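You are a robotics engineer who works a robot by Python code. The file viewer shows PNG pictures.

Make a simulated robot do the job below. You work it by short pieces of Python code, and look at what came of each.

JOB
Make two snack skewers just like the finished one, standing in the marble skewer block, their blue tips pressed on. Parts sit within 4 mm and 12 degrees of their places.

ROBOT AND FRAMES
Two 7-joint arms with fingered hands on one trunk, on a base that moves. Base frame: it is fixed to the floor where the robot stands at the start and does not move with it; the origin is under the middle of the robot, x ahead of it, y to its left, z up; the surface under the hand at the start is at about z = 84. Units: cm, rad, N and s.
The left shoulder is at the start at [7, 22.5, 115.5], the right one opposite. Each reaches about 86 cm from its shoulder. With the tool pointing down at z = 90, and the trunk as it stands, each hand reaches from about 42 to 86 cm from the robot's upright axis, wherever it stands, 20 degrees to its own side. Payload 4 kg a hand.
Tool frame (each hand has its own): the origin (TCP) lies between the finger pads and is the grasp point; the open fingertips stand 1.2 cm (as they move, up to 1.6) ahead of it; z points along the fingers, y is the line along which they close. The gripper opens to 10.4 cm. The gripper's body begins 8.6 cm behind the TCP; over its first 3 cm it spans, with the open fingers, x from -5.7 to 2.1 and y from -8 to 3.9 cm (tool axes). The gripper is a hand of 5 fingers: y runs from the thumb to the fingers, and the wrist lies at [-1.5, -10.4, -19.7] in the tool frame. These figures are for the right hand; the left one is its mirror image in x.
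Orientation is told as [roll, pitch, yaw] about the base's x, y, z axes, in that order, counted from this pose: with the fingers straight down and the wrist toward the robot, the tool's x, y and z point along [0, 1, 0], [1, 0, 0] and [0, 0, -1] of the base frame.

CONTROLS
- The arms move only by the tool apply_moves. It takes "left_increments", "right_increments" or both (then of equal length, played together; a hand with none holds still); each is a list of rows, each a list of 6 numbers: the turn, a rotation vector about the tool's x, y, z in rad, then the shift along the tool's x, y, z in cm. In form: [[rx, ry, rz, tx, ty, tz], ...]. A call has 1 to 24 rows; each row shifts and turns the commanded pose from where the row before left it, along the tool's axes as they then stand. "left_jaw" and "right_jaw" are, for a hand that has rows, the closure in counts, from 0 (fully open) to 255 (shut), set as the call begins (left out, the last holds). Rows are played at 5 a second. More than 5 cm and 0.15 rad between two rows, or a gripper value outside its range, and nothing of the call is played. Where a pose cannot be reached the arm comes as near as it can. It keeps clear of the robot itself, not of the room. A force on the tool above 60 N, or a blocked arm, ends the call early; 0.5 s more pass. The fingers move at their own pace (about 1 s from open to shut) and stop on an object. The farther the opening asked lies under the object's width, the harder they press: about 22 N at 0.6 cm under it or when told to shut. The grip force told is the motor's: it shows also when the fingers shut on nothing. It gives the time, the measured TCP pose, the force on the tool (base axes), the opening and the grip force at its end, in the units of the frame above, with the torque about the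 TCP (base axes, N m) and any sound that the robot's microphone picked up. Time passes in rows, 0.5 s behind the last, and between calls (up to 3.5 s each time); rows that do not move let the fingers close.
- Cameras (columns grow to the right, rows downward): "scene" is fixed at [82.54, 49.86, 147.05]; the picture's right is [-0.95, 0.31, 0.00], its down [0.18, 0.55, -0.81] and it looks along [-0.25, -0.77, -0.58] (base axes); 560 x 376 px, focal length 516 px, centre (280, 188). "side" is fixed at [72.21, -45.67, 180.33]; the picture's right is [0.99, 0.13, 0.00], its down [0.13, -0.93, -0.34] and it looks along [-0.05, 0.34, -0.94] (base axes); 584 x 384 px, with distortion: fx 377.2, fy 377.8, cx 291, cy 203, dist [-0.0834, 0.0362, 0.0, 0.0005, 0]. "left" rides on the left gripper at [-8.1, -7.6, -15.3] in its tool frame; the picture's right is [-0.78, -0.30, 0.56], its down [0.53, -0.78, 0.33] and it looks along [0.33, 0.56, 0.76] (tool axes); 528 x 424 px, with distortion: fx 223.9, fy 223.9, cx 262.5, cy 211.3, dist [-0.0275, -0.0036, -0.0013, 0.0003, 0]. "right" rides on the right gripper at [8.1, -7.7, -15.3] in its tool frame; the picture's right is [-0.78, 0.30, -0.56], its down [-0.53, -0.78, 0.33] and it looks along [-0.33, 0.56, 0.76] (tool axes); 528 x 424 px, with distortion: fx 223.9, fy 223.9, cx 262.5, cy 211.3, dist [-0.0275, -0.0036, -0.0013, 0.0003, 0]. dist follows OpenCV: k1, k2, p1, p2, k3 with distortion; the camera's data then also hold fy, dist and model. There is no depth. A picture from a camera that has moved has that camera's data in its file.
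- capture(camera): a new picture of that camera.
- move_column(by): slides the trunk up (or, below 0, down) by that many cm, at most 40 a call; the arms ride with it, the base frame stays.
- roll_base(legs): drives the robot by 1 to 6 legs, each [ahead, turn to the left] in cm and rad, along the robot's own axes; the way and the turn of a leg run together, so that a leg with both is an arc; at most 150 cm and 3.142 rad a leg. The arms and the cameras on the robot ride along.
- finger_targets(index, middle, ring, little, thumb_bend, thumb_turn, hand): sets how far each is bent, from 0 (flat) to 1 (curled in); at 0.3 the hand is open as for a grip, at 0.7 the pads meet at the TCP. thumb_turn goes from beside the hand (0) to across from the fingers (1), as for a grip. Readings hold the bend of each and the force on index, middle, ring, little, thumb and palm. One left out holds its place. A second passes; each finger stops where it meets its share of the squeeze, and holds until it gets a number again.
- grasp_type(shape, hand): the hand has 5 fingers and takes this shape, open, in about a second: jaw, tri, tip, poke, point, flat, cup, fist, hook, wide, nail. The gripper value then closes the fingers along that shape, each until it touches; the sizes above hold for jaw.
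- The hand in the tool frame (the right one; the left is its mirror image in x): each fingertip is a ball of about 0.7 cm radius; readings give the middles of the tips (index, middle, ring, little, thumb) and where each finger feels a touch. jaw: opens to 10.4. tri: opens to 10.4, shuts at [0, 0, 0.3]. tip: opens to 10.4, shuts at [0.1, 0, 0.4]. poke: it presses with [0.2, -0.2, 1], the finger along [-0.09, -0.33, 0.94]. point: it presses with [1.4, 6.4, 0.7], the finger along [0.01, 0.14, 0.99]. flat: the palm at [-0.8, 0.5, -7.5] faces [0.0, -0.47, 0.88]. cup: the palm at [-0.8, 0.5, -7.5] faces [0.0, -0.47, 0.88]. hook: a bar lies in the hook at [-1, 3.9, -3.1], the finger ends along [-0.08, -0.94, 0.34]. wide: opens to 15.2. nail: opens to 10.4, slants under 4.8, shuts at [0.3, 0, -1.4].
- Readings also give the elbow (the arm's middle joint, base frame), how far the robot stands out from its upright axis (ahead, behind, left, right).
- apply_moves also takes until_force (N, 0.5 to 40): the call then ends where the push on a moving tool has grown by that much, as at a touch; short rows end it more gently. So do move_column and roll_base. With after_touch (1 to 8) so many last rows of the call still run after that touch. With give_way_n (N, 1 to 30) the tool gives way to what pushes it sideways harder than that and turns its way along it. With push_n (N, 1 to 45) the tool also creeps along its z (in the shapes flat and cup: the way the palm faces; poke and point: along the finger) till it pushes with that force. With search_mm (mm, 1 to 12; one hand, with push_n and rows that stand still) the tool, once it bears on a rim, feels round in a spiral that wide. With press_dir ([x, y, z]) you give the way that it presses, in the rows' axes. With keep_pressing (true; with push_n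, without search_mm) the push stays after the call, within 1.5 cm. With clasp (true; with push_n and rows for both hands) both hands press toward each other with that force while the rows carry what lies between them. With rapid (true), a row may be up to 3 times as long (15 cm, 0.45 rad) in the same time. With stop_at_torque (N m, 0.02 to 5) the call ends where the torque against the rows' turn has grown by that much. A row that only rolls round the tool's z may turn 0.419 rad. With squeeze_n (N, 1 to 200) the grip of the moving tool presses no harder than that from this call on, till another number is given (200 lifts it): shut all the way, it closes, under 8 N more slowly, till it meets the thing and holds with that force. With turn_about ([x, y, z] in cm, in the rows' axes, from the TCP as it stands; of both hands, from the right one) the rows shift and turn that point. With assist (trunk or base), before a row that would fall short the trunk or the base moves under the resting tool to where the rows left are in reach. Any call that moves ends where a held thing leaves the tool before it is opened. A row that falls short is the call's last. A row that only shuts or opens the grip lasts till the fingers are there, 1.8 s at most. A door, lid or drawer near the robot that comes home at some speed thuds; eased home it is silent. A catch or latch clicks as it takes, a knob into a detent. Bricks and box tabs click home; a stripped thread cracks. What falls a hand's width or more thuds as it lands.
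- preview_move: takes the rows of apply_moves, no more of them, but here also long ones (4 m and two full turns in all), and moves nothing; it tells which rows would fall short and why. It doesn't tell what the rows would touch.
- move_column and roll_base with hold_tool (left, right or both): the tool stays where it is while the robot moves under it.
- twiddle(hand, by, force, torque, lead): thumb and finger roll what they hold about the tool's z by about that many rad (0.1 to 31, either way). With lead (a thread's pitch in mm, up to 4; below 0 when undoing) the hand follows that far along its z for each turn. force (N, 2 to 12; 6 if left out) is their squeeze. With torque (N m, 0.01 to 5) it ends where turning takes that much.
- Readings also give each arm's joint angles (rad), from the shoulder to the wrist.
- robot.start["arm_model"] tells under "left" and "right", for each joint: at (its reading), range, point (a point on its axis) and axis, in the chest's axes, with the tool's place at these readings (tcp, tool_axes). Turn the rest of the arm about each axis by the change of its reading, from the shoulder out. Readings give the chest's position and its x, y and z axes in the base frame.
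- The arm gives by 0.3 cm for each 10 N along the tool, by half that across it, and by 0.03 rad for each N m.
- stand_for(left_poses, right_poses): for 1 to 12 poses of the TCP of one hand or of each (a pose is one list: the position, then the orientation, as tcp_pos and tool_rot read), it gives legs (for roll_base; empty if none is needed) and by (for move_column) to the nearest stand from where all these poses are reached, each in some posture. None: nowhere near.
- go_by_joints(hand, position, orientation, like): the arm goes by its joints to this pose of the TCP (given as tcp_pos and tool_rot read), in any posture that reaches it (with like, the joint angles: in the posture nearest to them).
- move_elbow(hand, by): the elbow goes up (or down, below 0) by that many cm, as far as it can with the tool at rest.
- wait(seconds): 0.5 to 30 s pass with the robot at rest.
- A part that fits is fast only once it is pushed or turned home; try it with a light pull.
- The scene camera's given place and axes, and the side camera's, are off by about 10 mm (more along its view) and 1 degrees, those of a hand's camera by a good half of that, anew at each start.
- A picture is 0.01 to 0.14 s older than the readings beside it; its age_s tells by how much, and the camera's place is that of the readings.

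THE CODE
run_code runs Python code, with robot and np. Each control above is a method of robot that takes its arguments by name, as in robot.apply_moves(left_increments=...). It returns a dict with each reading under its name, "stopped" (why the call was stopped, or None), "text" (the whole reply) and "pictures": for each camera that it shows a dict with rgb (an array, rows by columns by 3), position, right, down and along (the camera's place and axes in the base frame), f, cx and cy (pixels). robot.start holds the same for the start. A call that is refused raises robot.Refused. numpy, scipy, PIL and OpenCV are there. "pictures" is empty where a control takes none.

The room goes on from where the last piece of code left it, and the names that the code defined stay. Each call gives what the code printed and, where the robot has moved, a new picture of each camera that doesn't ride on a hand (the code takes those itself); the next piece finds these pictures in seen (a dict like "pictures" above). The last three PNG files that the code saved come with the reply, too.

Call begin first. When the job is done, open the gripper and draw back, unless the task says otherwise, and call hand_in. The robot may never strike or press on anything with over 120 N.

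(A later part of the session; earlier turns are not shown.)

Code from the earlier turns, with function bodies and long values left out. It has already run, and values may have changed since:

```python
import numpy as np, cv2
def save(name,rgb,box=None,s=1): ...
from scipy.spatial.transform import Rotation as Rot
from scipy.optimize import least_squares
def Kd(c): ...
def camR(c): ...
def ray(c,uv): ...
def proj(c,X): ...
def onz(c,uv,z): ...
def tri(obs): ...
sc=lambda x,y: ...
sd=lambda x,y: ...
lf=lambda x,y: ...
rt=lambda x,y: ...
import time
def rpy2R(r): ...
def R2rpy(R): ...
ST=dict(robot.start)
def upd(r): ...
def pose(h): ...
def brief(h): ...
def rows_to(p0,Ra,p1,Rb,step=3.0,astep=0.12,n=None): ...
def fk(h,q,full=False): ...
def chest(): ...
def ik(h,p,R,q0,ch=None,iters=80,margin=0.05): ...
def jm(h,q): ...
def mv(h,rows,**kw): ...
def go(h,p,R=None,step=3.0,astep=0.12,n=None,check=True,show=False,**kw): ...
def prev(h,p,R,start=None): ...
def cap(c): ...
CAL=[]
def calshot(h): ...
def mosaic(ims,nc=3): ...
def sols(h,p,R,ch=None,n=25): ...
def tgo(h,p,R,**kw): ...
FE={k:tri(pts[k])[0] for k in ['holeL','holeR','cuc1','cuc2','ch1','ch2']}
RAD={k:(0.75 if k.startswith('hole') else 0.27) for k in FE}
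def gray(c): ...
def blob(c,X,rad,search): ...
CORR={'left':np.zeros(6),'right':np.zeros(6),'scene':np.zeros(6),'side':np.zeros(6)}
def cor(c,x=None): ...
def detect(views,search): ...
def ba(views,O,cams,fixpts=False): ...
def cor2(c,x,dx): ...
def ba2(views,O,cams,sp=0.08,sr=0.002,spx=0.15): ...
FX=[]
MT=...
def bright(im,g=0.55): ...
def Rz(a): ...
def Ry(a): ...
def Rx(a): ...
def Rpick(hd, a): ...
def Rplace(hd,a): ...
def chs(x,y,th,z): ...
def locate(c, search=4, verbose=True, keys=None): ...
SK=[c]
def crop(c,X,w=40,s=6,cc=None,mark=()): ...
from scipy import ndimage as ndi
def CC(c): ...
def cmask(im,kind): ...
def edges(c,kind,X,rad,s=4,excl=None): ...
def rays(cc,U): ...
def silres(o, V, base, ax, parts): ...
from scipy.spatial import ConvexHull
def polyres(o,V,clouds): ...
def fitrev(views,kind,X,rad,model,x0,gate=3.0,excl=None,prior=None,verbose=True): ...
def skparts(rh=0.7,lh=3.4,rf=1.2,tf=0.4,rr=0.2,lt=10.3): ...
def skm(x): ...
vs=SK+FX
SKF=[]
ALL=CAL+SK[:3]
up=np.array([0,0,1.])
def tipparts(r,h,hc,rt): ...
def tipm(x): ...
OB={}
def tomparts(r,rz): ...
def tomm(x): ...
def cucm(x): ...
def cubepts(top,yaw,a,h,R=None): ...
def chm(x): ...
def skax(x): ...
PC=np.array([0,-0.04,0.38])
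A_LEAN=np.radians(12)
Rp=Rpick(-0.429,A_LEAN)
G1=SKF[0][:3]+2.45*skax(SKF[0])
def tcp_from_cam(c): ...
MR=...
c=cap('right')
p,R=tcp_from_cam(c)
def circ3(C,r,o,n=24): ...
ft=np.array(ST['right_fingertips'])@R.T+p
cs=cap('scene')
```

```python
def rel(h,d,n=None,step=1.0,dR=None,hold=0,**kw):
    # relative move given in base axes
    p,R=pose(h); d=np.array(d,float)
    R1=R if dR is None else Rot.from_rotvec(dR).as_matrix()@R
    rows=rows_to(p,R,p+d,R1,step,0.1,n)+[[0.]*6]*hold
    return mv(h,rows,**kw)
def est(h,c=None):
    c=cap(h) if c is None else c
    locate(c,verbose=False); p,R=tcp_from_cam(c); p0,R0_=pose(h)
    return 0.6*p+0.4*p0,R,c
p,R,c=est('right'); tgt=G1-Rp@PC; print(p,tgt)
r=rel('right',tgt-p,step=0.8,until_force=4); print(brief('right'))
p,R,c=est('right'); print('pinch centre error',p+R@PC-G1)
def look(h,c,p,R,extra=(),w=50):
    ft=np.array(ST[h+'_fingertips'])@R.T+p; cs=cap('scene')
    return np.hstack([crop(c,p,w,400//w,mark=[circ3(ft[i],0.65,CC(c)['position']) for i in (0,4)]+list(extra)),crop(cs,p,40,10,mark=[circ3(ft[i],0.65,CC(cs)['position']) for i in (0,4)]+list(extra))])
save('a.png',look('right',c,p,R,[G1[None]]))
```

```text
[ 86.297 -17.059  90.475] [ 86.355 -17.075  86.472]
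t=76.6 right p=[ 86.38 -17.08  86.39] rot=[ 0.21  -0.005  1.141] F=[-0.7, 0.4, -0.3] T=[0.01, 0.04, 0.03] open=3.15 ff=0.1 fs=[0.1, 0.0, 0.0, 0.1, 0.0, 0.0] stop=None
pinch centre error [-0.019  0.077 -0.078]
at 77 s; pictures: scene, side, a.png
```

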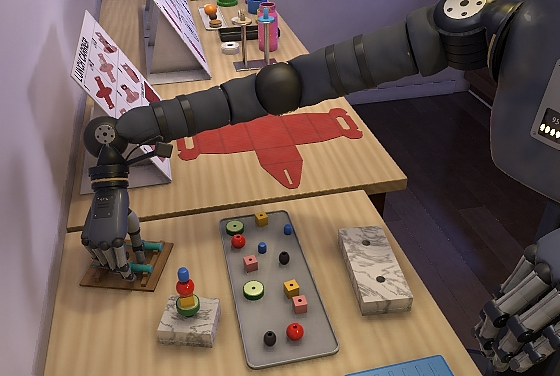

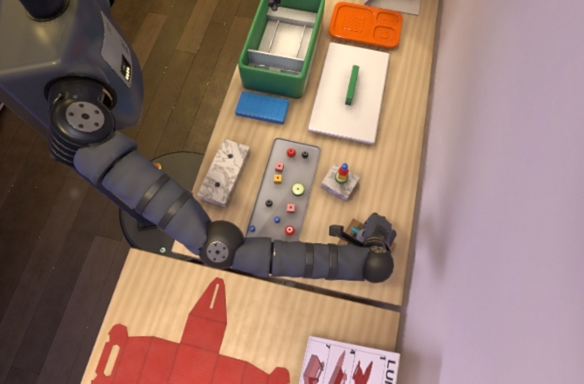

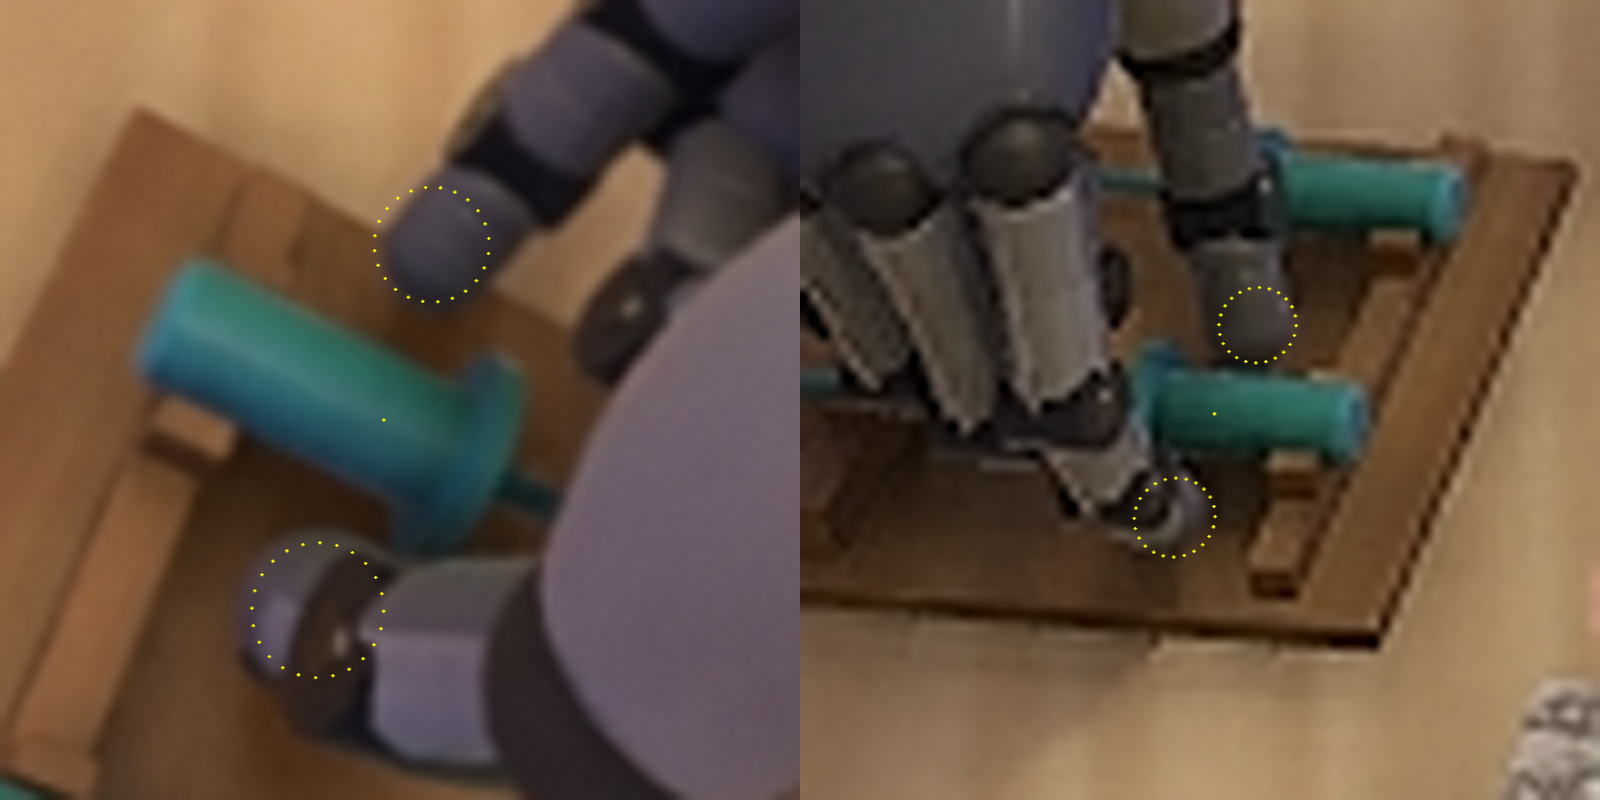

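```python
r=mv('right',[[0]*6]*6,right_jaw=255,squeeze_n=6); print(brief('right'),ST['right_fingertips'])
r=mv('right',[[0]*6]*3,right_jaw=255,squeeze_n=12); print(brief('right'),ST['right_fingertips'])
p,R,c=est('right'); i1=look('right',c,p,R)
r=rel('right',[0,0,1.5],step=0.4,until_force=5); print(r['text'])
p,R,c=est('right'); save('a.png',np.vstack([i1,look('right',c,p,R)]))
```

```text
t=79.1 right p=[ 86.36 -17.08  86.42] rot=[ 0.21  -0.005  1.141] F=[0.0, -0.2, -0.1] T=[0.01, -0.02, 0.02] open=0.98 ff=6.1 fs=[5.3, 0.0, 0.0, 0.0, 5.2, 0.0] stop=None [[0.11, 1.07, 0.44], [-0.85, -0.27, -5.83], [-2.52, -0.6, -6.4], [-3.76, -0.64, -7.02], [0.04, -1.27, 0.28]]
t=79.8 right p=[ 86.37 -17.09  86.42] rot=[ 0.21  -0.005  1.141] F=[0.2, 0.3, 0.5] T=[-0.02, 0.01, -0.02] open=1.02 ff=12.1 fs=[10.6, 0.0, 0.1, 0.1, 10.8, 0.1] stop=None [[0.19, 1.1, 0.39], [-0.72, -0.17, -5.78], [-2.51, -0.4, -6.51], [-3.75, -0.45, -7.06], [0.09, -1.21, 0.16]]
time_s: 81.0
left_tcp_pos: [51.39, 30.4, 112.15]
left_tool_rot: [0.001, 0.004, -0.154]
left_force: [0.2, 0.3, -0.1]
left_wrist_torque: [0.0, 0.01, -0.01]
left_opening: 10.36
left_finger_force: 0.1
left_shape: jaw
left_bend: [0.3, 0.3, 0.3, 0.3, 0.3, 0.97]
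left_finger forces: [0.0, 0.0, 0.1, 0.0, 0.1, 0.0]
left_fingertips: [[-0.57, 5.81, 0.3], [1.12, 5.89, 0.38], [2.76, 6.0, 0.02], [4.23, 5.64, -1.82], [-0.03, -5.93, 0.23]]
left_joint angles: [1.171, 0.778, -0.707, 2.286, 1.222, -1.744, 0.731]
left_elbow: [27.92, 54.63, 113.9]
right_tcp_pos: [86.4, -17.14, 87.95]
right_tool_rot: [0.21, -0.005, 1.141]
right_force: [0.7, -0.9, -0.1]
right_wrist_torque: [-0.01, -0.02, 0.01]
right_opening: 1.02
right_finger_force: 12.0
right_shape: tip
right_bend: [0.66, 1.0, 1.0, 1.0, 0.66, 1.0]
right_finger forces: [10.8, 0.1, 0.0, 0.1, 10.7, 0.0]
right_fingertips: [[0.19, 1.1, 0.39], [-0.72, -0.17, -5.78], [-2.51, -0.4, -6.51], [-3.75, -0.45, -7.06], [-0.01, -1.19, 0.15]]
right_touch: [[0.07, 0.69, 0.43], -, -, -, [0.11, -0.71, 0.28]]
right_joint angles: [0.991, 0.81, -0.766, 0.724, 1.717, -1.344, -1.054]
right_elbow: [56.28, -30.77, 109.96]
right joints allow a turn about the tool's z of: [2.793, -0.175]
trunk travel left (down, up): [-71.2, 22.8]
robot x, y, heading: [14.5, 2.48, 0.345]
stands out: [68.0, 27.0, 52.5, 60.2]
chest position: [14.84, 2.47, 121.86]
chest axes: [[0.9414, 0.3373, -0.0001], [-0.3373, 0.9414, 0.0001], [0.0001, -0.0001, 1.0]]
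at 81 s; pictures: scene, side, a.png
```

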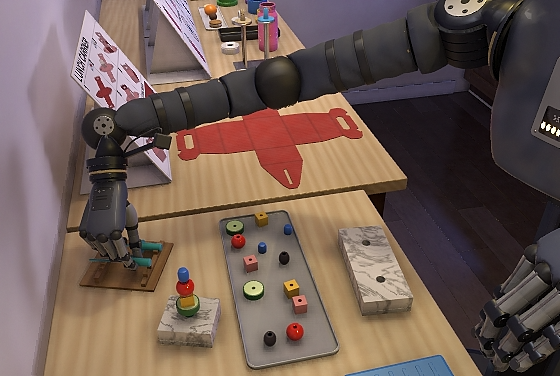

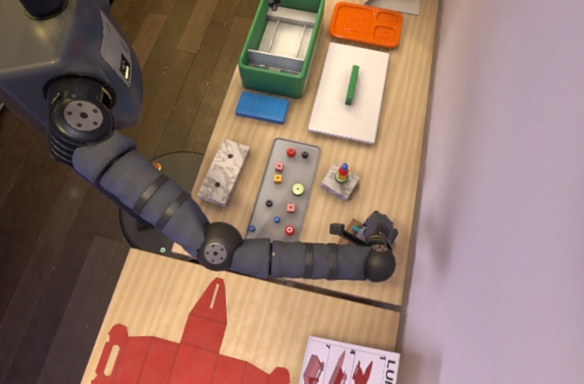

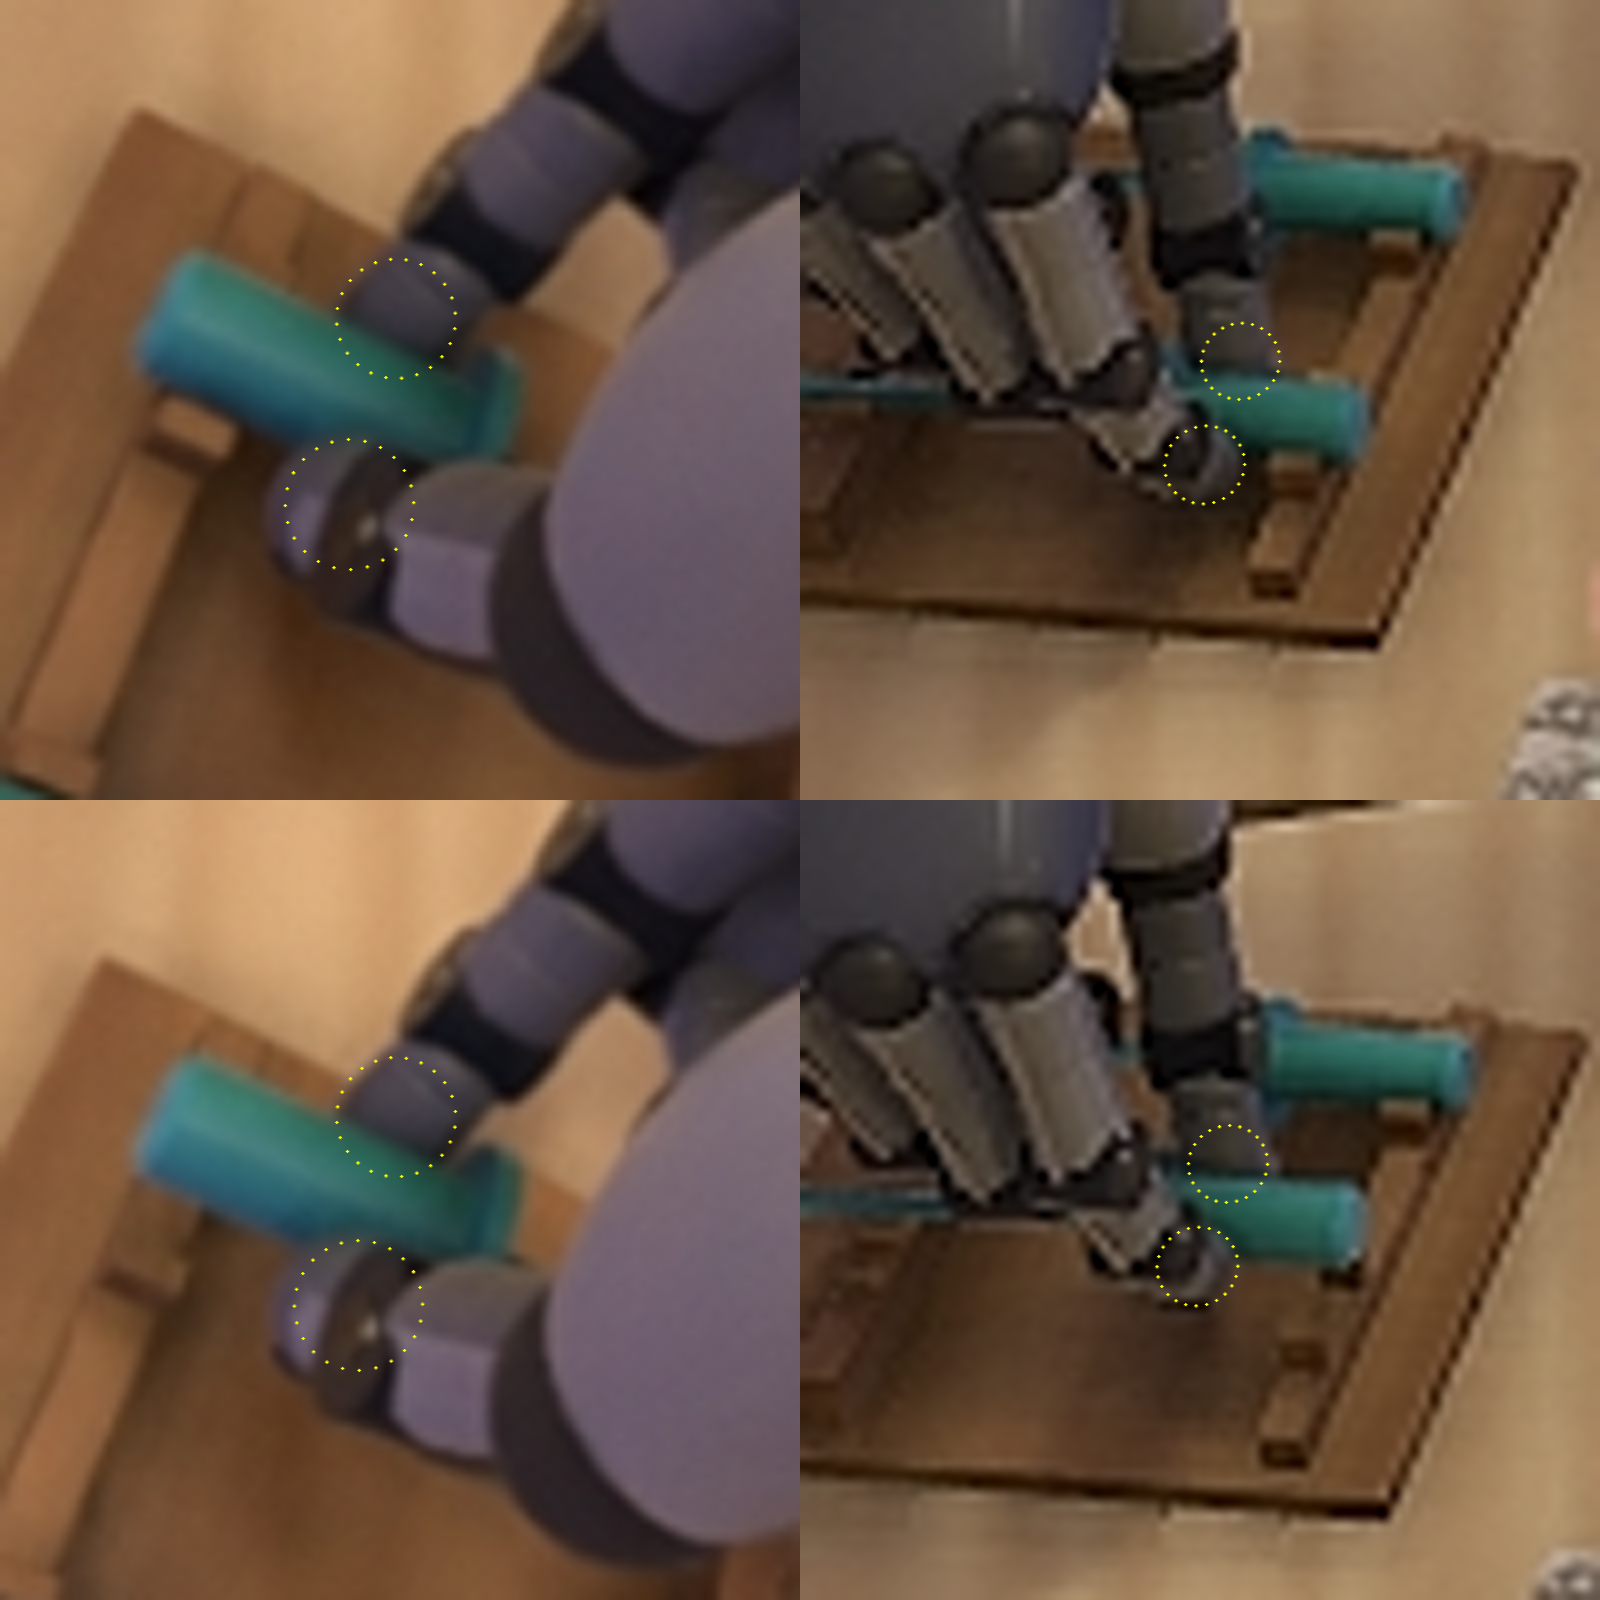

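```python
r=rel('right',[-1,0,6],step=1.2); print(brief('right'))
tgo('right',[78,-17,104],Rp,step=2); print(brief('right'),ST['right_joint angles'],ST['right_elbow'])
def simpath(h,wps,q=None,start=None,ch=None):
    q=np.array(ST[h+'_joint angles']) if q is None else q
    p0,Ra=pose(h) if start is None else start
    for p1,Rb in wps:
        p1=np.array(p1,float); rv=Rot.from_matrix(Ra.T@Rb).as_rotvec(); worst=0; m=9
        for t in np.linspace(0,1,13)[1:]:
            q,e,el=ik(h,p0+(p1-p0)*t,Ra@Rot.from_rotvec(rv*t).as_matrix(),q,ch); worst=max(worst,e); m=min(m,jm(h,q))
        print('  sim',p1,'err',round(worst,3),'margin',round(m,2),np.round(q,2),np.round(el)); p0,Ra=p1,Rb
    return q
simpath('right',[([72,-5,108],Rplace(0.5,A_LEAN))])
print(prev('right',[72,-5,108],Rplace(0.5,A_LEAN))['text'])
```

```text
t=82.7 right p=[ 85.48 -17.13  93.98] rot=[ 0.208 -0.005  1.141] F=[0.1, 0.3, 0.3] T=[0.02, -0.03, -0.01] open=0.93 ff=12.4 fs=[10.8, 0.1, 0.0, 0.0, 10.7, 0.1] stop=None
t=84.7 right p=[ 78.01 -16.8  104.09] rot=[0.213 0.006 1.139] F=[-0.2, -0.2, -0.4] T=[-0.02, 0.0, -0.01] open=0.93 ff=11.4 fs=[10.7, 0.1, 0.1, 0.0, 10.7, 0.0] stop=None [0.97, 1.159, -0.677, 1.412, 1.822, -1.449, -0.571] [50.92, -39.99, 115.0]
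  sim [ 72.  -5. 108.] err 0.046 margin 0.05 [ 2.28  1.61 -2.52  2.2   2.81 -0.18 -2.89] [ 41. -47. 120.]
every row is in reach
right fingertips at the last pose, as now bent (base frame): [[71.7, -3.9, 107.7], [67.2, -7.9, 109.9], [67.0, -8.2, 111.7], [66.8, -8.4, 113.0], [72.8, -6.0, 107.8]]
at 85 s; pictures: scene, side
```

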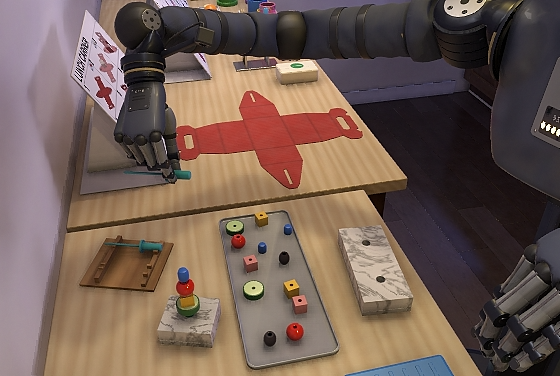

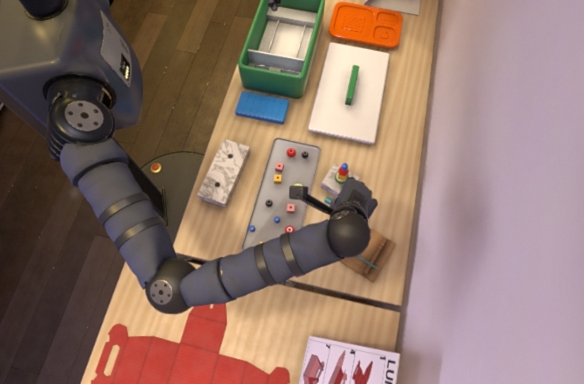

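```python
r=upd(robot.roll_base(legs=[[-15.2,-0.35],[-4,0]])); print(r['stopped'],ST['robot x, y, heading'],ST['chest position'])
r=upd(robot.move_column(by=5)); print(r['stopped'],ST['chest position'])
print(brief('right'),ST['right_joint angles'],ST['right_elbow']); print(brief('left'))
for hd in [0.0,0.2,0.4]:
    print(hd); simpath('right',[([50,-14,103],Rplace(hd,A_LEAN)),([47,-9.6,89],Rplace(hd,A_LEAN))])
    print(prev('right',[50,-14,103],Rplace(hd,A_LEAN))['text'][:200])
```

```text
None [-4.04, 0.7, -0.008] [-3.93, 0.06, 121.72]
None [-3.76, -0.01, 126.43]
t=88.4 right p=[ 48.7  -39.88 109.04] rot=[0.214 0.004 0.787] F=[0.5, 0.6, 0.2] T=[0.01, 0.02, 0.0] open=0.93 ff=12.5 fs=[10.7, 0.0, 0.0, 0.1, 10.7, 0.1] stop=None [0.972, 1.157, -0.668, 1.412, 1.819, -1.454, -0.567] [15.53, -52.44, 119.56]
t=88.4 left p=[ 39.96  13.59 116.94] rot=[ 0.002  0.003 -0.503] F=[0.8, 0.2, 0.0] T=[-0.01, 0.0, -0.02] open=10.36 ff=0.2 fs=[0.0, 0.0, 0.1, 0.1, 0.0, 0.0] stop=None
0.0
  sim [ 50. -14. 103.] err 0.0 margin 0.28 [ 0.31  0.92 -0.74  2.18  0.12 -0.37 -0.68] [ 11. -48. 107.]
  sim [47.  -9.6 89. ] err 0.0 margin 0.35 [ 0.    0.6  -0.68  1.9  -0.2  -0.13 -0.78] [  5. -40.  98.]
every row is in reach
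right fingertips at the last pose, as now bent (base frame): [[50.3, -12.8, 102.8], [44.5, -14.1, 105.0], [44.1, -14.3, 106.8], [43.9, -14.4, 108.1], [50.3, -15.1, 102.9]]
0.2
  sim [ 50. -14. 103.] err 0.001 margin 0.37 [ 0.48  1.05 -0.89  2.09  0.91 -0.11 -1.35] [ 12. -50. 111.]
  sim [47.  -9.6 89. ] err 0.0 margin 0.44 [ 0.26  0.81 -0.97  1.84  0.72  0.07 -1.49] [ 10. -45. 104.]
every row is in reach
right fingertips at the last pose, as now bent (base frame): [[50.1, -12.8, 102.7], [44.6, -15.2, 105.0], [44.3, -15.5, 106.8], [44.1, -15.6, 108.1], [50.5, -15.0, 102.9]]
0.4
  sim [ 50. -14. 103.] err 0.001 margin 0.47 [ 0.26  0.88 -0.48  1.96  1.89 -0.54 -2.44] [ 10. -47. 106.]
  sim [47.  -9.6 89. ] err 0.0 margin 0.1 [ 0.05  0.6  -0.5   1.74  1.94 -0.56 -2.9 ] [  6. -41.  99.]
every row is in reach
right fingertips at the last pose, as now bent (base frame): [[49.9, -12.8, 102.7], [45.0, -16.2, 105.0], [44.8, -16.5, 106.8], [44.6, -16.7, 108.1], [50.7, -14.9, 102.9]]
at 88 s; pictures: scene, side
```

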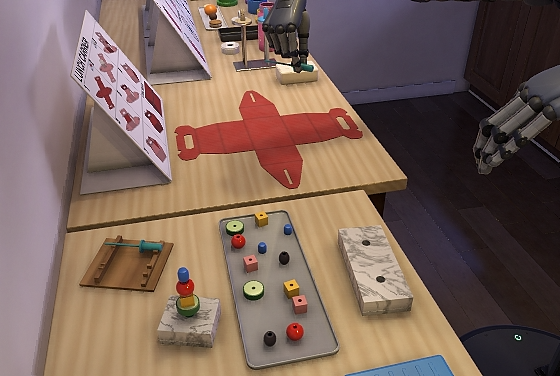

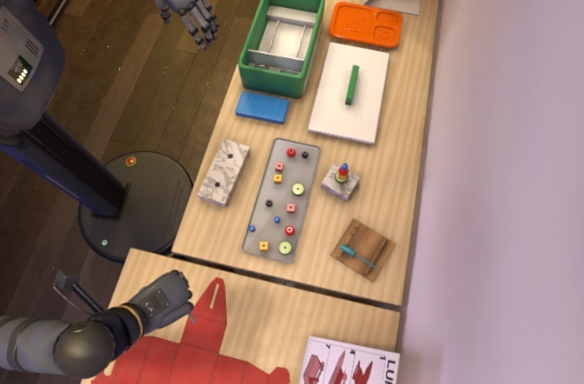

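```python
RPL=Rplace(0.0,A_LEAN)
tgo('right',[50,-14,104],RPL,step=2,astep=0.09); print(brief('right'),ST['right_joint angles'],ST['right_elbow'])
HL,HR=FE['holeL'].copy(),FE['holeR'].copy()
tgo('right',HL+[0,0,2.45+6]-RPL@PC,RPL,step=1.5); print(brief('right'),ST['right_joint angles'],ST['right_elbow'])
c=cap('right'); cl=cap('left'); save('a.png',np.hstack([c['rgb'],cl['rgb']]),None,1.5)
```

```text
t=92.9 right p=[ 49.85 -13.91 103.92] rot=[-1.364 -0.001  1.572] F=[0.3, 0.5, 0.2] T=[0.02, -0.02, -0.01] open=0.93 ff=11.8 fs=[10.6, 0.0, 0.0, 0.0, 10.6, 0.0] stop=None [0.304, 0.909, -0.716, 2.187, 0.157, -0.374, -0.716] [10.55, -47.64, 107.33]
t=95.6 right p=[48.37 -0.56 95.78] rot=[-1.364 -0.003  1.57 ] F=[-0.6, -0.1, -0.3] T=[-0.02, 0.0, -0.02] open=0.92 ff=12.0 fs=[10.6, 0.0, 0.0, 0.0, 10.6, 0.0] stop=None [0.19, 0.433, -0.827, 1.976, -0.19, -0.436, -0.817] [10.17, -35.14, 97.28]
at 96 s; pictures: scene, side, a.png
```

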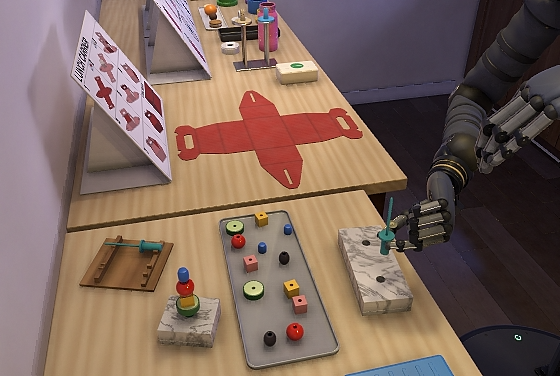

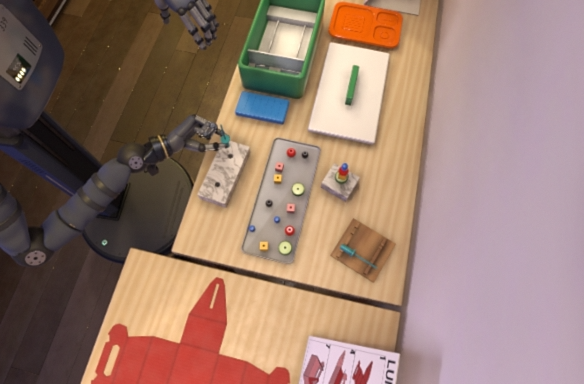

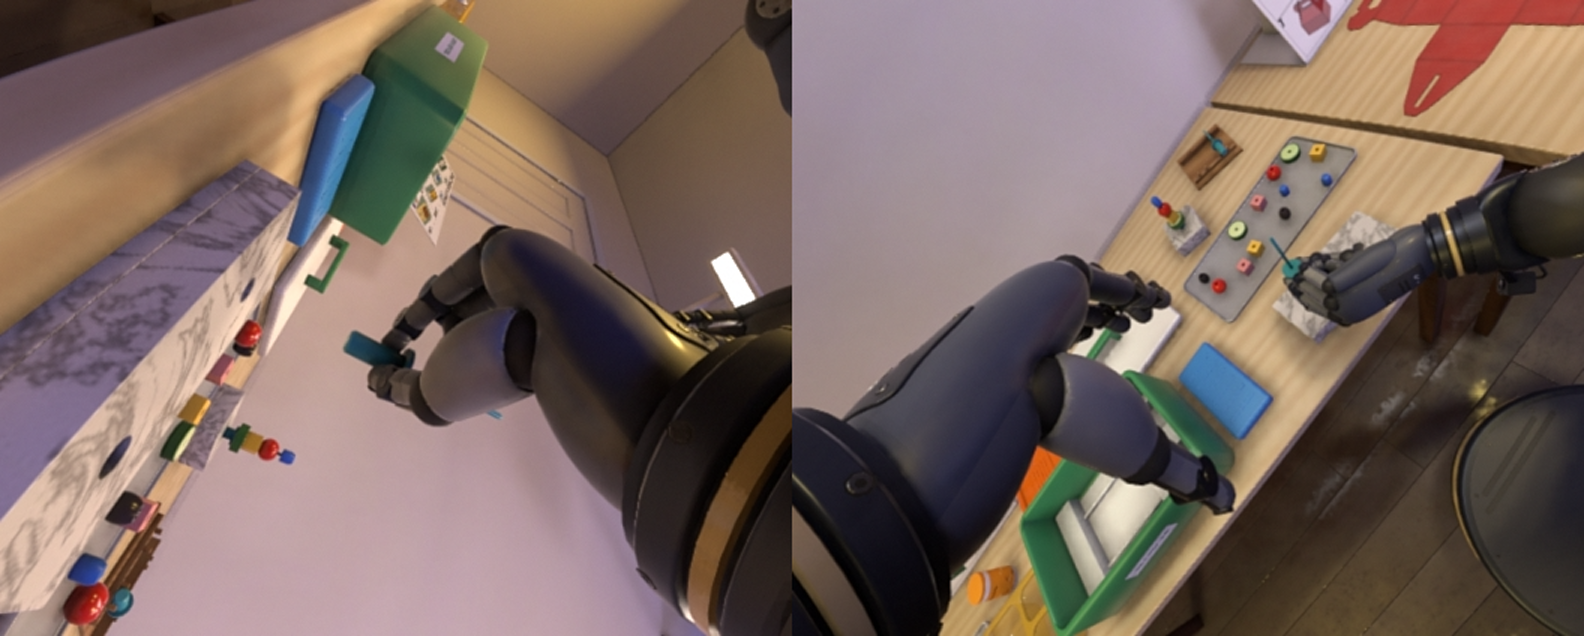

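```python
HS=np.array([[0,0,0,1.8],[-1.7,2,-4,3.8],[0,-2.5,-3.5,2],[-1.5,0,-8,4.8],[-1.5,-4,-11,4.5],[-1.5,-7,-15,4.8],[-1.5,-10.4,-19.7,5.2],[8.6,-8.3,-16.3,2.8],[5,-9,-17,2]],float)
def hsph(h,p,R,el=None):
    Sx=HS.copy()
    if h=='left': Sx[:,0]*=-1
    C=Sx[:,:3]@R.T+p; r=Sx[:,3]
    if el is not None:
        t=np.linspace(0.15,1,6)[:,None]; C=np.vstack([C,C[6]*(1-t)+np.array(el)*t]); r=np.r_[r,[5.2]*6]
    return C,r
BOX=[([38,-30,80],[106,90,84]),([27,-120,80],[100,-28.5,84]),([43,-16,84],[53,6,87.2]),([55,-28,84],[74,9,87]),([76,-7.5,84],[84,1,96.5]),([45,20,84],[70,52,98]),([46,11,84],[64,21,87]),([69,7,84],[94,42,91]),([75,-75,84],[97,-43.5,112]),([99,-100,0],[120,100,200]),([79,-29,84],[97,-12,87.5])]
def clear(C,r,extra=None,boxes=None):
    m=1e9
    for lo,hi in (BOX if boxes is None else boxes):
        d=np.linalg.norm(np.maximum(0,np.maximum(np.array(lo)-C,C-np.array(hi))),axis=1)-r; m=min(m,d.min())
    if extra is not None:
        m=min(m,(np.linalg.norm(C[:,None]-extra[0][None],axis=2)-r[:,None]-extra[1][None]).min())
    return m
def findview(h,target,az,elv,dist,others,n=400,minclear=3.0,seed=1):
    # az: direction (deg) from the target to the camera
    g=np.random.default_rng(seed); out=[]; q0=np.array(ST[h+'_joint angles'])
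    for i in range(n):
        a=np.radians(g.uniform(*az)); e=np.radians(g.uniform(*elv)); d=g.uniform(*dist)
        cp=np.array(target)+d*np.array([np.cos(a)*np.cos(e),np.sin(a)*np.cos(e),np.sin(e)])
        sx=1 if h=='left' else -1
        v=np.array([sx*g.uniform(0.15,0.75),g.uniform(-0.65,0.45),1]); v/=np.linalg.norm(v)
        w=(np.array(target)-cp)/d
        Rc=Rot.from_rotvec(w*g.uniform(-np.pi,np.pi)).as_matrix()@Rot.align_vectors([w],[v])[0].as_matrix()
        R=Rc@MR[h].T; p=cp-R@MT[h]
        C,r=hsph(h,p,R)
        if clear(C,r,others)<minclear: continue
        q,er,el=ik(h,p,R,q0,iters=40,margin=0.2)
        if er>2e-3: continue
        C,r=hsph(h,p,R,el); cl=clear(C,r,others)
        if cl<minclear: continue
        out.append(dict(p=p,R=R,q=q,cl=cl,d=d,az=np.degrees(a),elv=np.degrees(e),dq=np.abs(q-q0).max(),cp=cp,el=el))
    out.sort(key=lambda o:o['d']+3*o['dq']); return out
r=upd(robot.grasp_type(shape='fist',hand='left'))
Cs,rs_=[],[]
for dz in [0,-3,-7]:
    p,R=pose('right'); C,r=hsph('right',p+[0,0,dz],R,ST['right_elbow']); Cs.append(C); rs_.append(r)
Cs.append(np.array([[HL[0],HL[1],z] for z in np.arange(88,105,2.)])); rs_.append(np.ones(len(Cs[-1])))
OT=(np.vstack(Cs),np.concatenate(rs_))
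t0=time.time(); V=findview('left',HL+[0,0,2],(25,85),(20,50),(13,24),OT,n=2500); print(time.time()-t0,len(V))
for o in V[:8]: print(np.round(o['p'],1),np.round(R2rpy(o['R']),2),{k:round(float(o[k]),1) for k in ['cl','d','az','elv','dq']},np.round(o['q'],1))
```

```text
4.038521766662598 17
[58.2 -6.  93.2] [ 0.34 -0.44 -2.03] {'cl': 4.3, 'd': 16.3, 'az': 73.4, 'elv': 44.8, 'dq': 2.7} [ 1.1  0.1 -0.9  0.6  1.9 -1.3 -1.9]
[61.5 -5.6 95.4] [ 0.82 -0.29 -2.2 ] {'cl': 4.3, 'd': 15.3, 'az': 69.9, 'elv': 33.3, 'dq': 3.0} [ 1.   0.2 -1.   0.8  2.1 -1.  -2.3]
[60.1 -8.3 94.1] [ 0.69 -0.15 -2.39] {'cl': 4.5, 'd': 15.8, 'az': 56.4, 'elv': 40.5, 'dq': 3.1} [ 1.1  0.  -1.   0.5  1.9 -1.3 -2.4]
[59.3 -1.4 94.1] [ 0.43 -0.07 -2.02] {'cl': 3.4, 'd': 19.8, 'az': 81.9, 'elv': 49.1, 'dq': 2.4} [ 1.1  0.2 -1.   1.   1.7 -1.1 -1.7]
[60.3 -6.  95.5] [ 0.63  0.02 -2.42] {'cl': 3.8, 'd': 19.5, 'az': 58.6, 'elv': 46.6, 'dq': 3.0} [ 1.2  0.1 -1.1  0.7  1.8 -1.3 -2.2]
[62.1  1.  93.8] [ 0.4  -0.03 -1.95] {'cl': 5.0, 'd': 21.3, 'az': 74.7, 'elv': 46.1, 'dq': 2.4} [ 1.1  0.2 -1.   0.9  1.6 -1.2 -1.7]
[55.7 -1.8 94.9] [-0.11 -0.55 -1.76] {'cl': 3.6, 'd': 21.8, 'az': 76.9, 'elv': 45.3, 'dq': 2.4} [ 1.1  0.1 -0.8  0.4  1.9 -1.5 -1.6]
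[60.5 -4.  92.8] [ 0.47  0.07 -2.42] {'cl': 4.0, 'd': 20.1, 'az': 57.8, 'elv': 44.7, 'dq': 3.0} [ 1.2 -0.  -1.1  0.5  1.7 -1.4 -2.2]
at 97 s; pictures: scene, side
```

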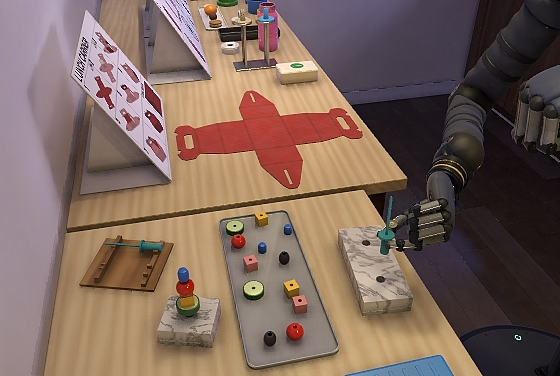

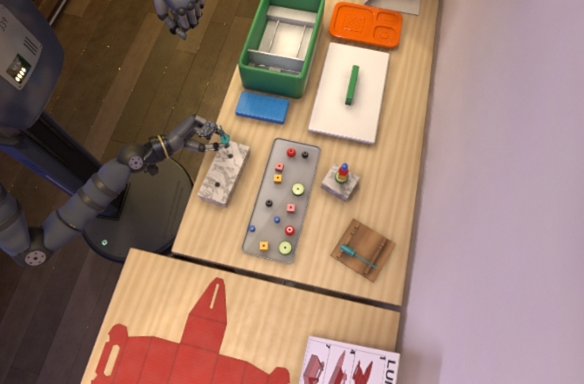

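```python
def pathclear(h,wps,others,boxes=None):
    q=np.array(ST[h+'_joint angles']); p0,Ra=pose(h); mm=9
    for p1,Rb in wps:
        p1=np.array(p1,float); rv=Rot.from_matrix(Ra.T@Rb).as_rotvec(); worst=0; m=9; cl=99
        for t in np.linspace(0,1,16)[1:]:
            p=p0+(p1-p0)*t; R=Ra@Rot.from_rotvec(rv*t).as_matrix()
            q,e,el=ik(h,p,R,q); worst=max(worst,e); m=min(m,jm(h,q)); cl=min(cl,clear(*hsph(h,p,R,el),others,boxes))
        print('  path',p1,'err',round(worst,3),'margin',round(m,2),'clear',round(cl,1)); p0,Ra=p1,Rb; mm=min(mm,cl)
    return mm
RLV=rpy2R([0.8,-0.25,-2.2]); PLV=np.array([62,-4.8,96.])
wps=[([58,12,114],rpy2R([0,0,-1.2])),(PLV+[2,4,10],RLV),(PLV,RLV)]
if pathclear('left',wps,OT)>3:
    for p,R in wps:
        if not tgo('left',p,R): break
print(brief('left'),ST['left_joint angles'],ST['left_elbow']); print(brief('right'))
cl=cap('left'); locate(cl); save('a.png',cl['rgb'],None,2)
```

```text
path [ 58.  12. 114.] err 0.0 margin 0.27 clear 14.8
  path [ 64.   -0.8 106. ] err 0.0 margin 0.51 clear 8.5
  path [62.  -4.8 96. ] err 0.0 margin 0.52 clear 3.9
  off target [0.   0.42 0.13] 0.004
t=103.1 left p=[62.2  -4.73 95.95] rot=[ 0.796 -0.248 -2.196] F=[0.3, 0.3, -0.1] T=[-0.03, -0.02, -0.01] open=9.61 ff=0.0 fs=[0.1, 0.1, 0.0, 0.1, 0.0, 0.0] stop=None [0.93, 0.108, -0.653, 0.826, 1.686, -1.194, -2.21] [30.57, 24.89, 108.27]
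t=103.1 right p=[48.41 -0.59 95.77] rot=[-1.364 -0.004  1.574] F=[-0.5, -0.5, 0.1] T=[0.0, -0.01, -0.02] open=0.92 ff=11.8 fs=[10.9, 0.0, 0.0, 0.0, 11.0, 0.0] stop=None
left 42 dx [ 3.183 -1.261  2.517] [-0.104 -0.058  0.114] {'holeL': 0.05, 'holeR': 0.08, 'cuc1': 0.11, 'ch1': 0.07, 'ham1': 0.08}
at 103 s; pictures: scene, side, a.png
```

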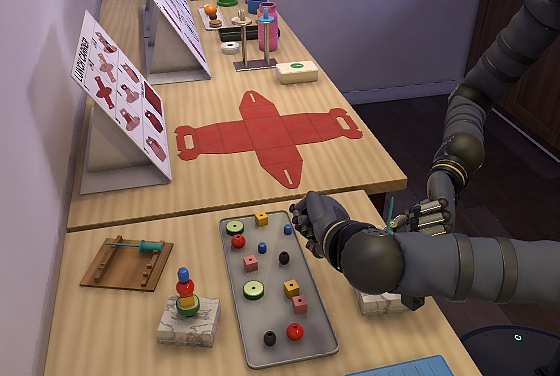

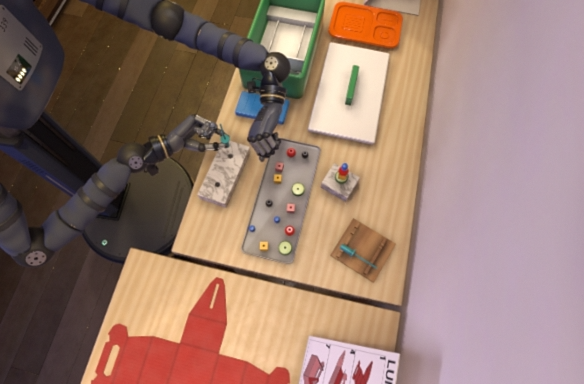

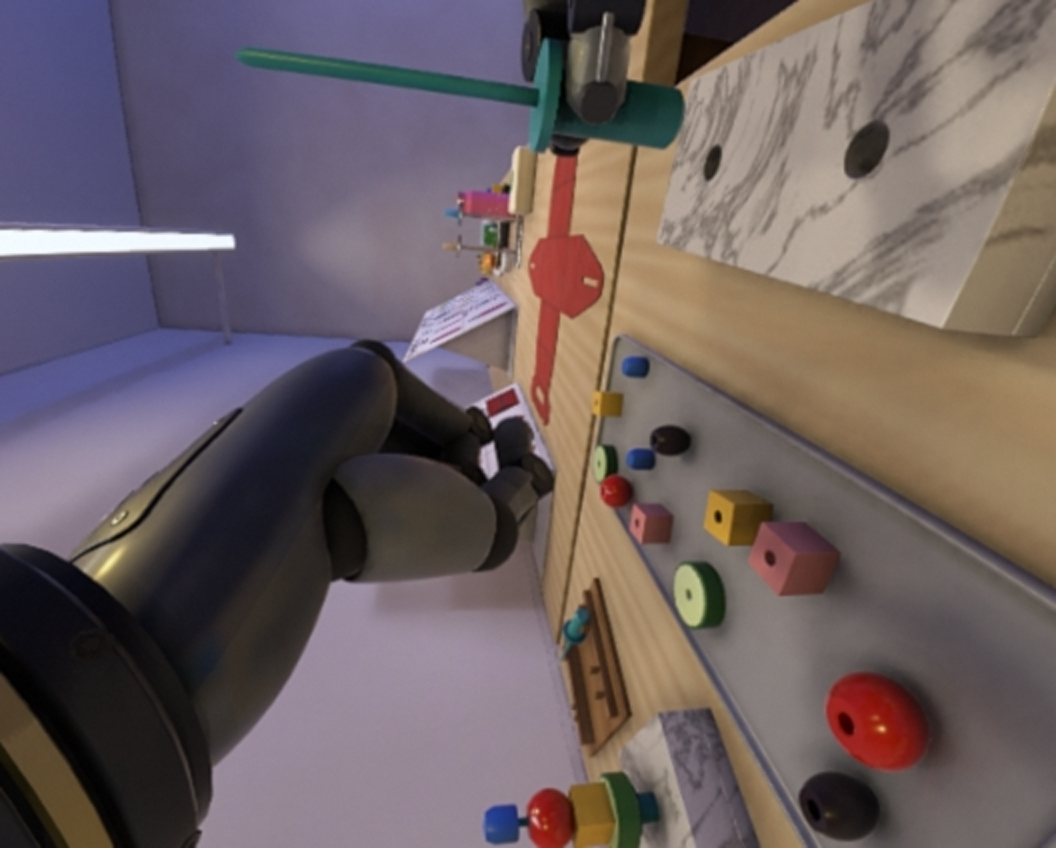

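```python
STATIC=['stip','stom','tom1','tom2','tip1','tip2']
def locate2(c,verbose=True,search=4):
    cc=cor(c); ob=[]
    for k,X in FE.items():
        v=X-cc['position']
        if -v[2]/np.linalg.norm(v)<0.33: continue
        u=blob(cc,X,RAD[k],search)
        if u is not None: ob.append((k,u))
    c['dx']=np.zeros(6); sil=[]
    for k in STATIC:
        x=OB[k]; m=tipm(x) if 'tip' in k else tomm(x)
        U=edges(c,'blue' if 'tip' in k else 'red',x[:3]+[0,0,0.8*('tip' in k)],1.5)
        if len(U)<10: continue
        o,V=rays(cc,U); r=silres(o,V,*m)*c['f']; s=np.abs(r)<3
        if s.sum()>10: sil.append((k,U[s],m))
    def f(dx):
        d=cor2(c,None,dx); r=[dx/np.array([.002]*3+[.1]*3)]
        if ob: r.append(((proj(d,[FE[k] for k,u in ob])-np.array([u for k,u in ob]))/0.12).ravel())
        for k,U,m in sil: r.append(silres(*rays(d,U),*m)*c['f']/(0.2*np.sqrt(len(U)/2)))
        return np.concatenate(r)
    s=least_squares(f,np.zeros(6),loss='cauchy',f_scale=2.0,x_scale=[.002]*3+[.1]*3)
    def f2(dx):
        r=f(dx); n=6+2*len(ob); r[n:]=0.3*np.arcsinh(r[n:]/0.3); return r
    s=least_squares(f2,s.x,loss='cauchy',f_scale=2.0,x_scale=[.002]*3+[.1]*3); c['dx']=s.x
    if verbose: print(c['cam'],c['id'],'dx',s.x[:3]*1000,s.x[3:],{k:round(float(np.linalg.norm(r))*0.12,2) for (k,u),r in zip(ob,s.fun[6:6+2*len(ob)].reshape(-1,2))},[k for k,_,_ in sil])
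    return CC(c)
def skv(x):  # upright skewer: bottom centre, tilts dx/dz, dy/dz, sizes
    return (x[:3],np.array([x[3],x[4],1.]),skparts(*(x[5:] if len(x)>5 else SKD)))
SKD=np.array([0.69,3.3,1.1,0.3,0.2,10.4])
def dark(bg): return bg.max(-1)<45
def drawrev(c,m,w=None,s=4,X=None):
    base,ax,parts=m; ax=ax/np.linalg.norm(ax); e1=np.cross(ax,[0.3,0.5,0.1]); e1/=np.linalg.norm(e1); e2=np.cross(ax,e1)
    th=np.linspace(0,2*np.pi,28,endpoint=False); ring=np.cos(th)[:,None]*e1+np.sin(th)[:,None]*e2
    return [np.vstack([base+h*ax+r*ring for pr in parts for h,r in pr])]
def holering(H,r=0.78):
    th=np.linspace(0,2*np.pi,28,endpoint=False); return H+r*np.c_[np.cos(th),np.sin(th),0*th]
cr=cap('right'); locate2(cr); locate2(cl); cd=cap('side'); cs=cap('scene')
p,R=pose('right'); b0=p+R@PC-[0,0,2.45]
x=fitrev([cl,cr,cd,cs],'teal',b0+[0,0,5],7,skv,np.r_[b0,0,0],gate=12)
x=fitrev([cl,cr,cd,cs],'teal',b0+[0,0,5],7,skv,np.r_[x,SKD],gate=4,prior=[1,1,1,1,1,.02,.05,.03,.03,.02,.1])
print('bottom-hole',x[:3]-HL)
mk=drawrev(cl,skv(x))+[holering(HL)]
save('a.png',np.vstack([np.hstack([crop(cl,b0+[0,0,-1],80,5,mark=mk),crop(cr,b0+[0,0,1],100,4,mark=mk)]),np.hstack([crop(cl,b0+[0,0,8],80,5,mark=mk),crop(cd,b0+[0,0,1],40,10,mark=mk)])]))
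```

```text
right 43 dx [ 0.873  1.795 -1.684] [-0.026 -0.069 -0.238] {} ['stip', 'stom', 'tom1', 'tom2', 'tip1']
left 42 dx [ 1.549 -1.374  3.086] [-0.117 -0.049  0.082] {'holeL': 0.07, 'holeR': 0.19, 'cuc1': 0.13, 'ch1': 0.09, 'ham1': 0.12} ['stip', 'stom', 'tom1', 'tom2', 'tip1', 'tip2']
  fit [48.845 -0.742 93.154  0.001  0.015] n [509, 97, 36, 91] med 0.3
  fit [48.862 -0.707 93.143 -0.001  0.011  0.66   3.323  1.164  0.287  0.184 10.477] n [502, 82, 32, 79] med 0.09
bottom-hole [0.183 0.074 6.064]
at 103 s; pictures: a.png
```

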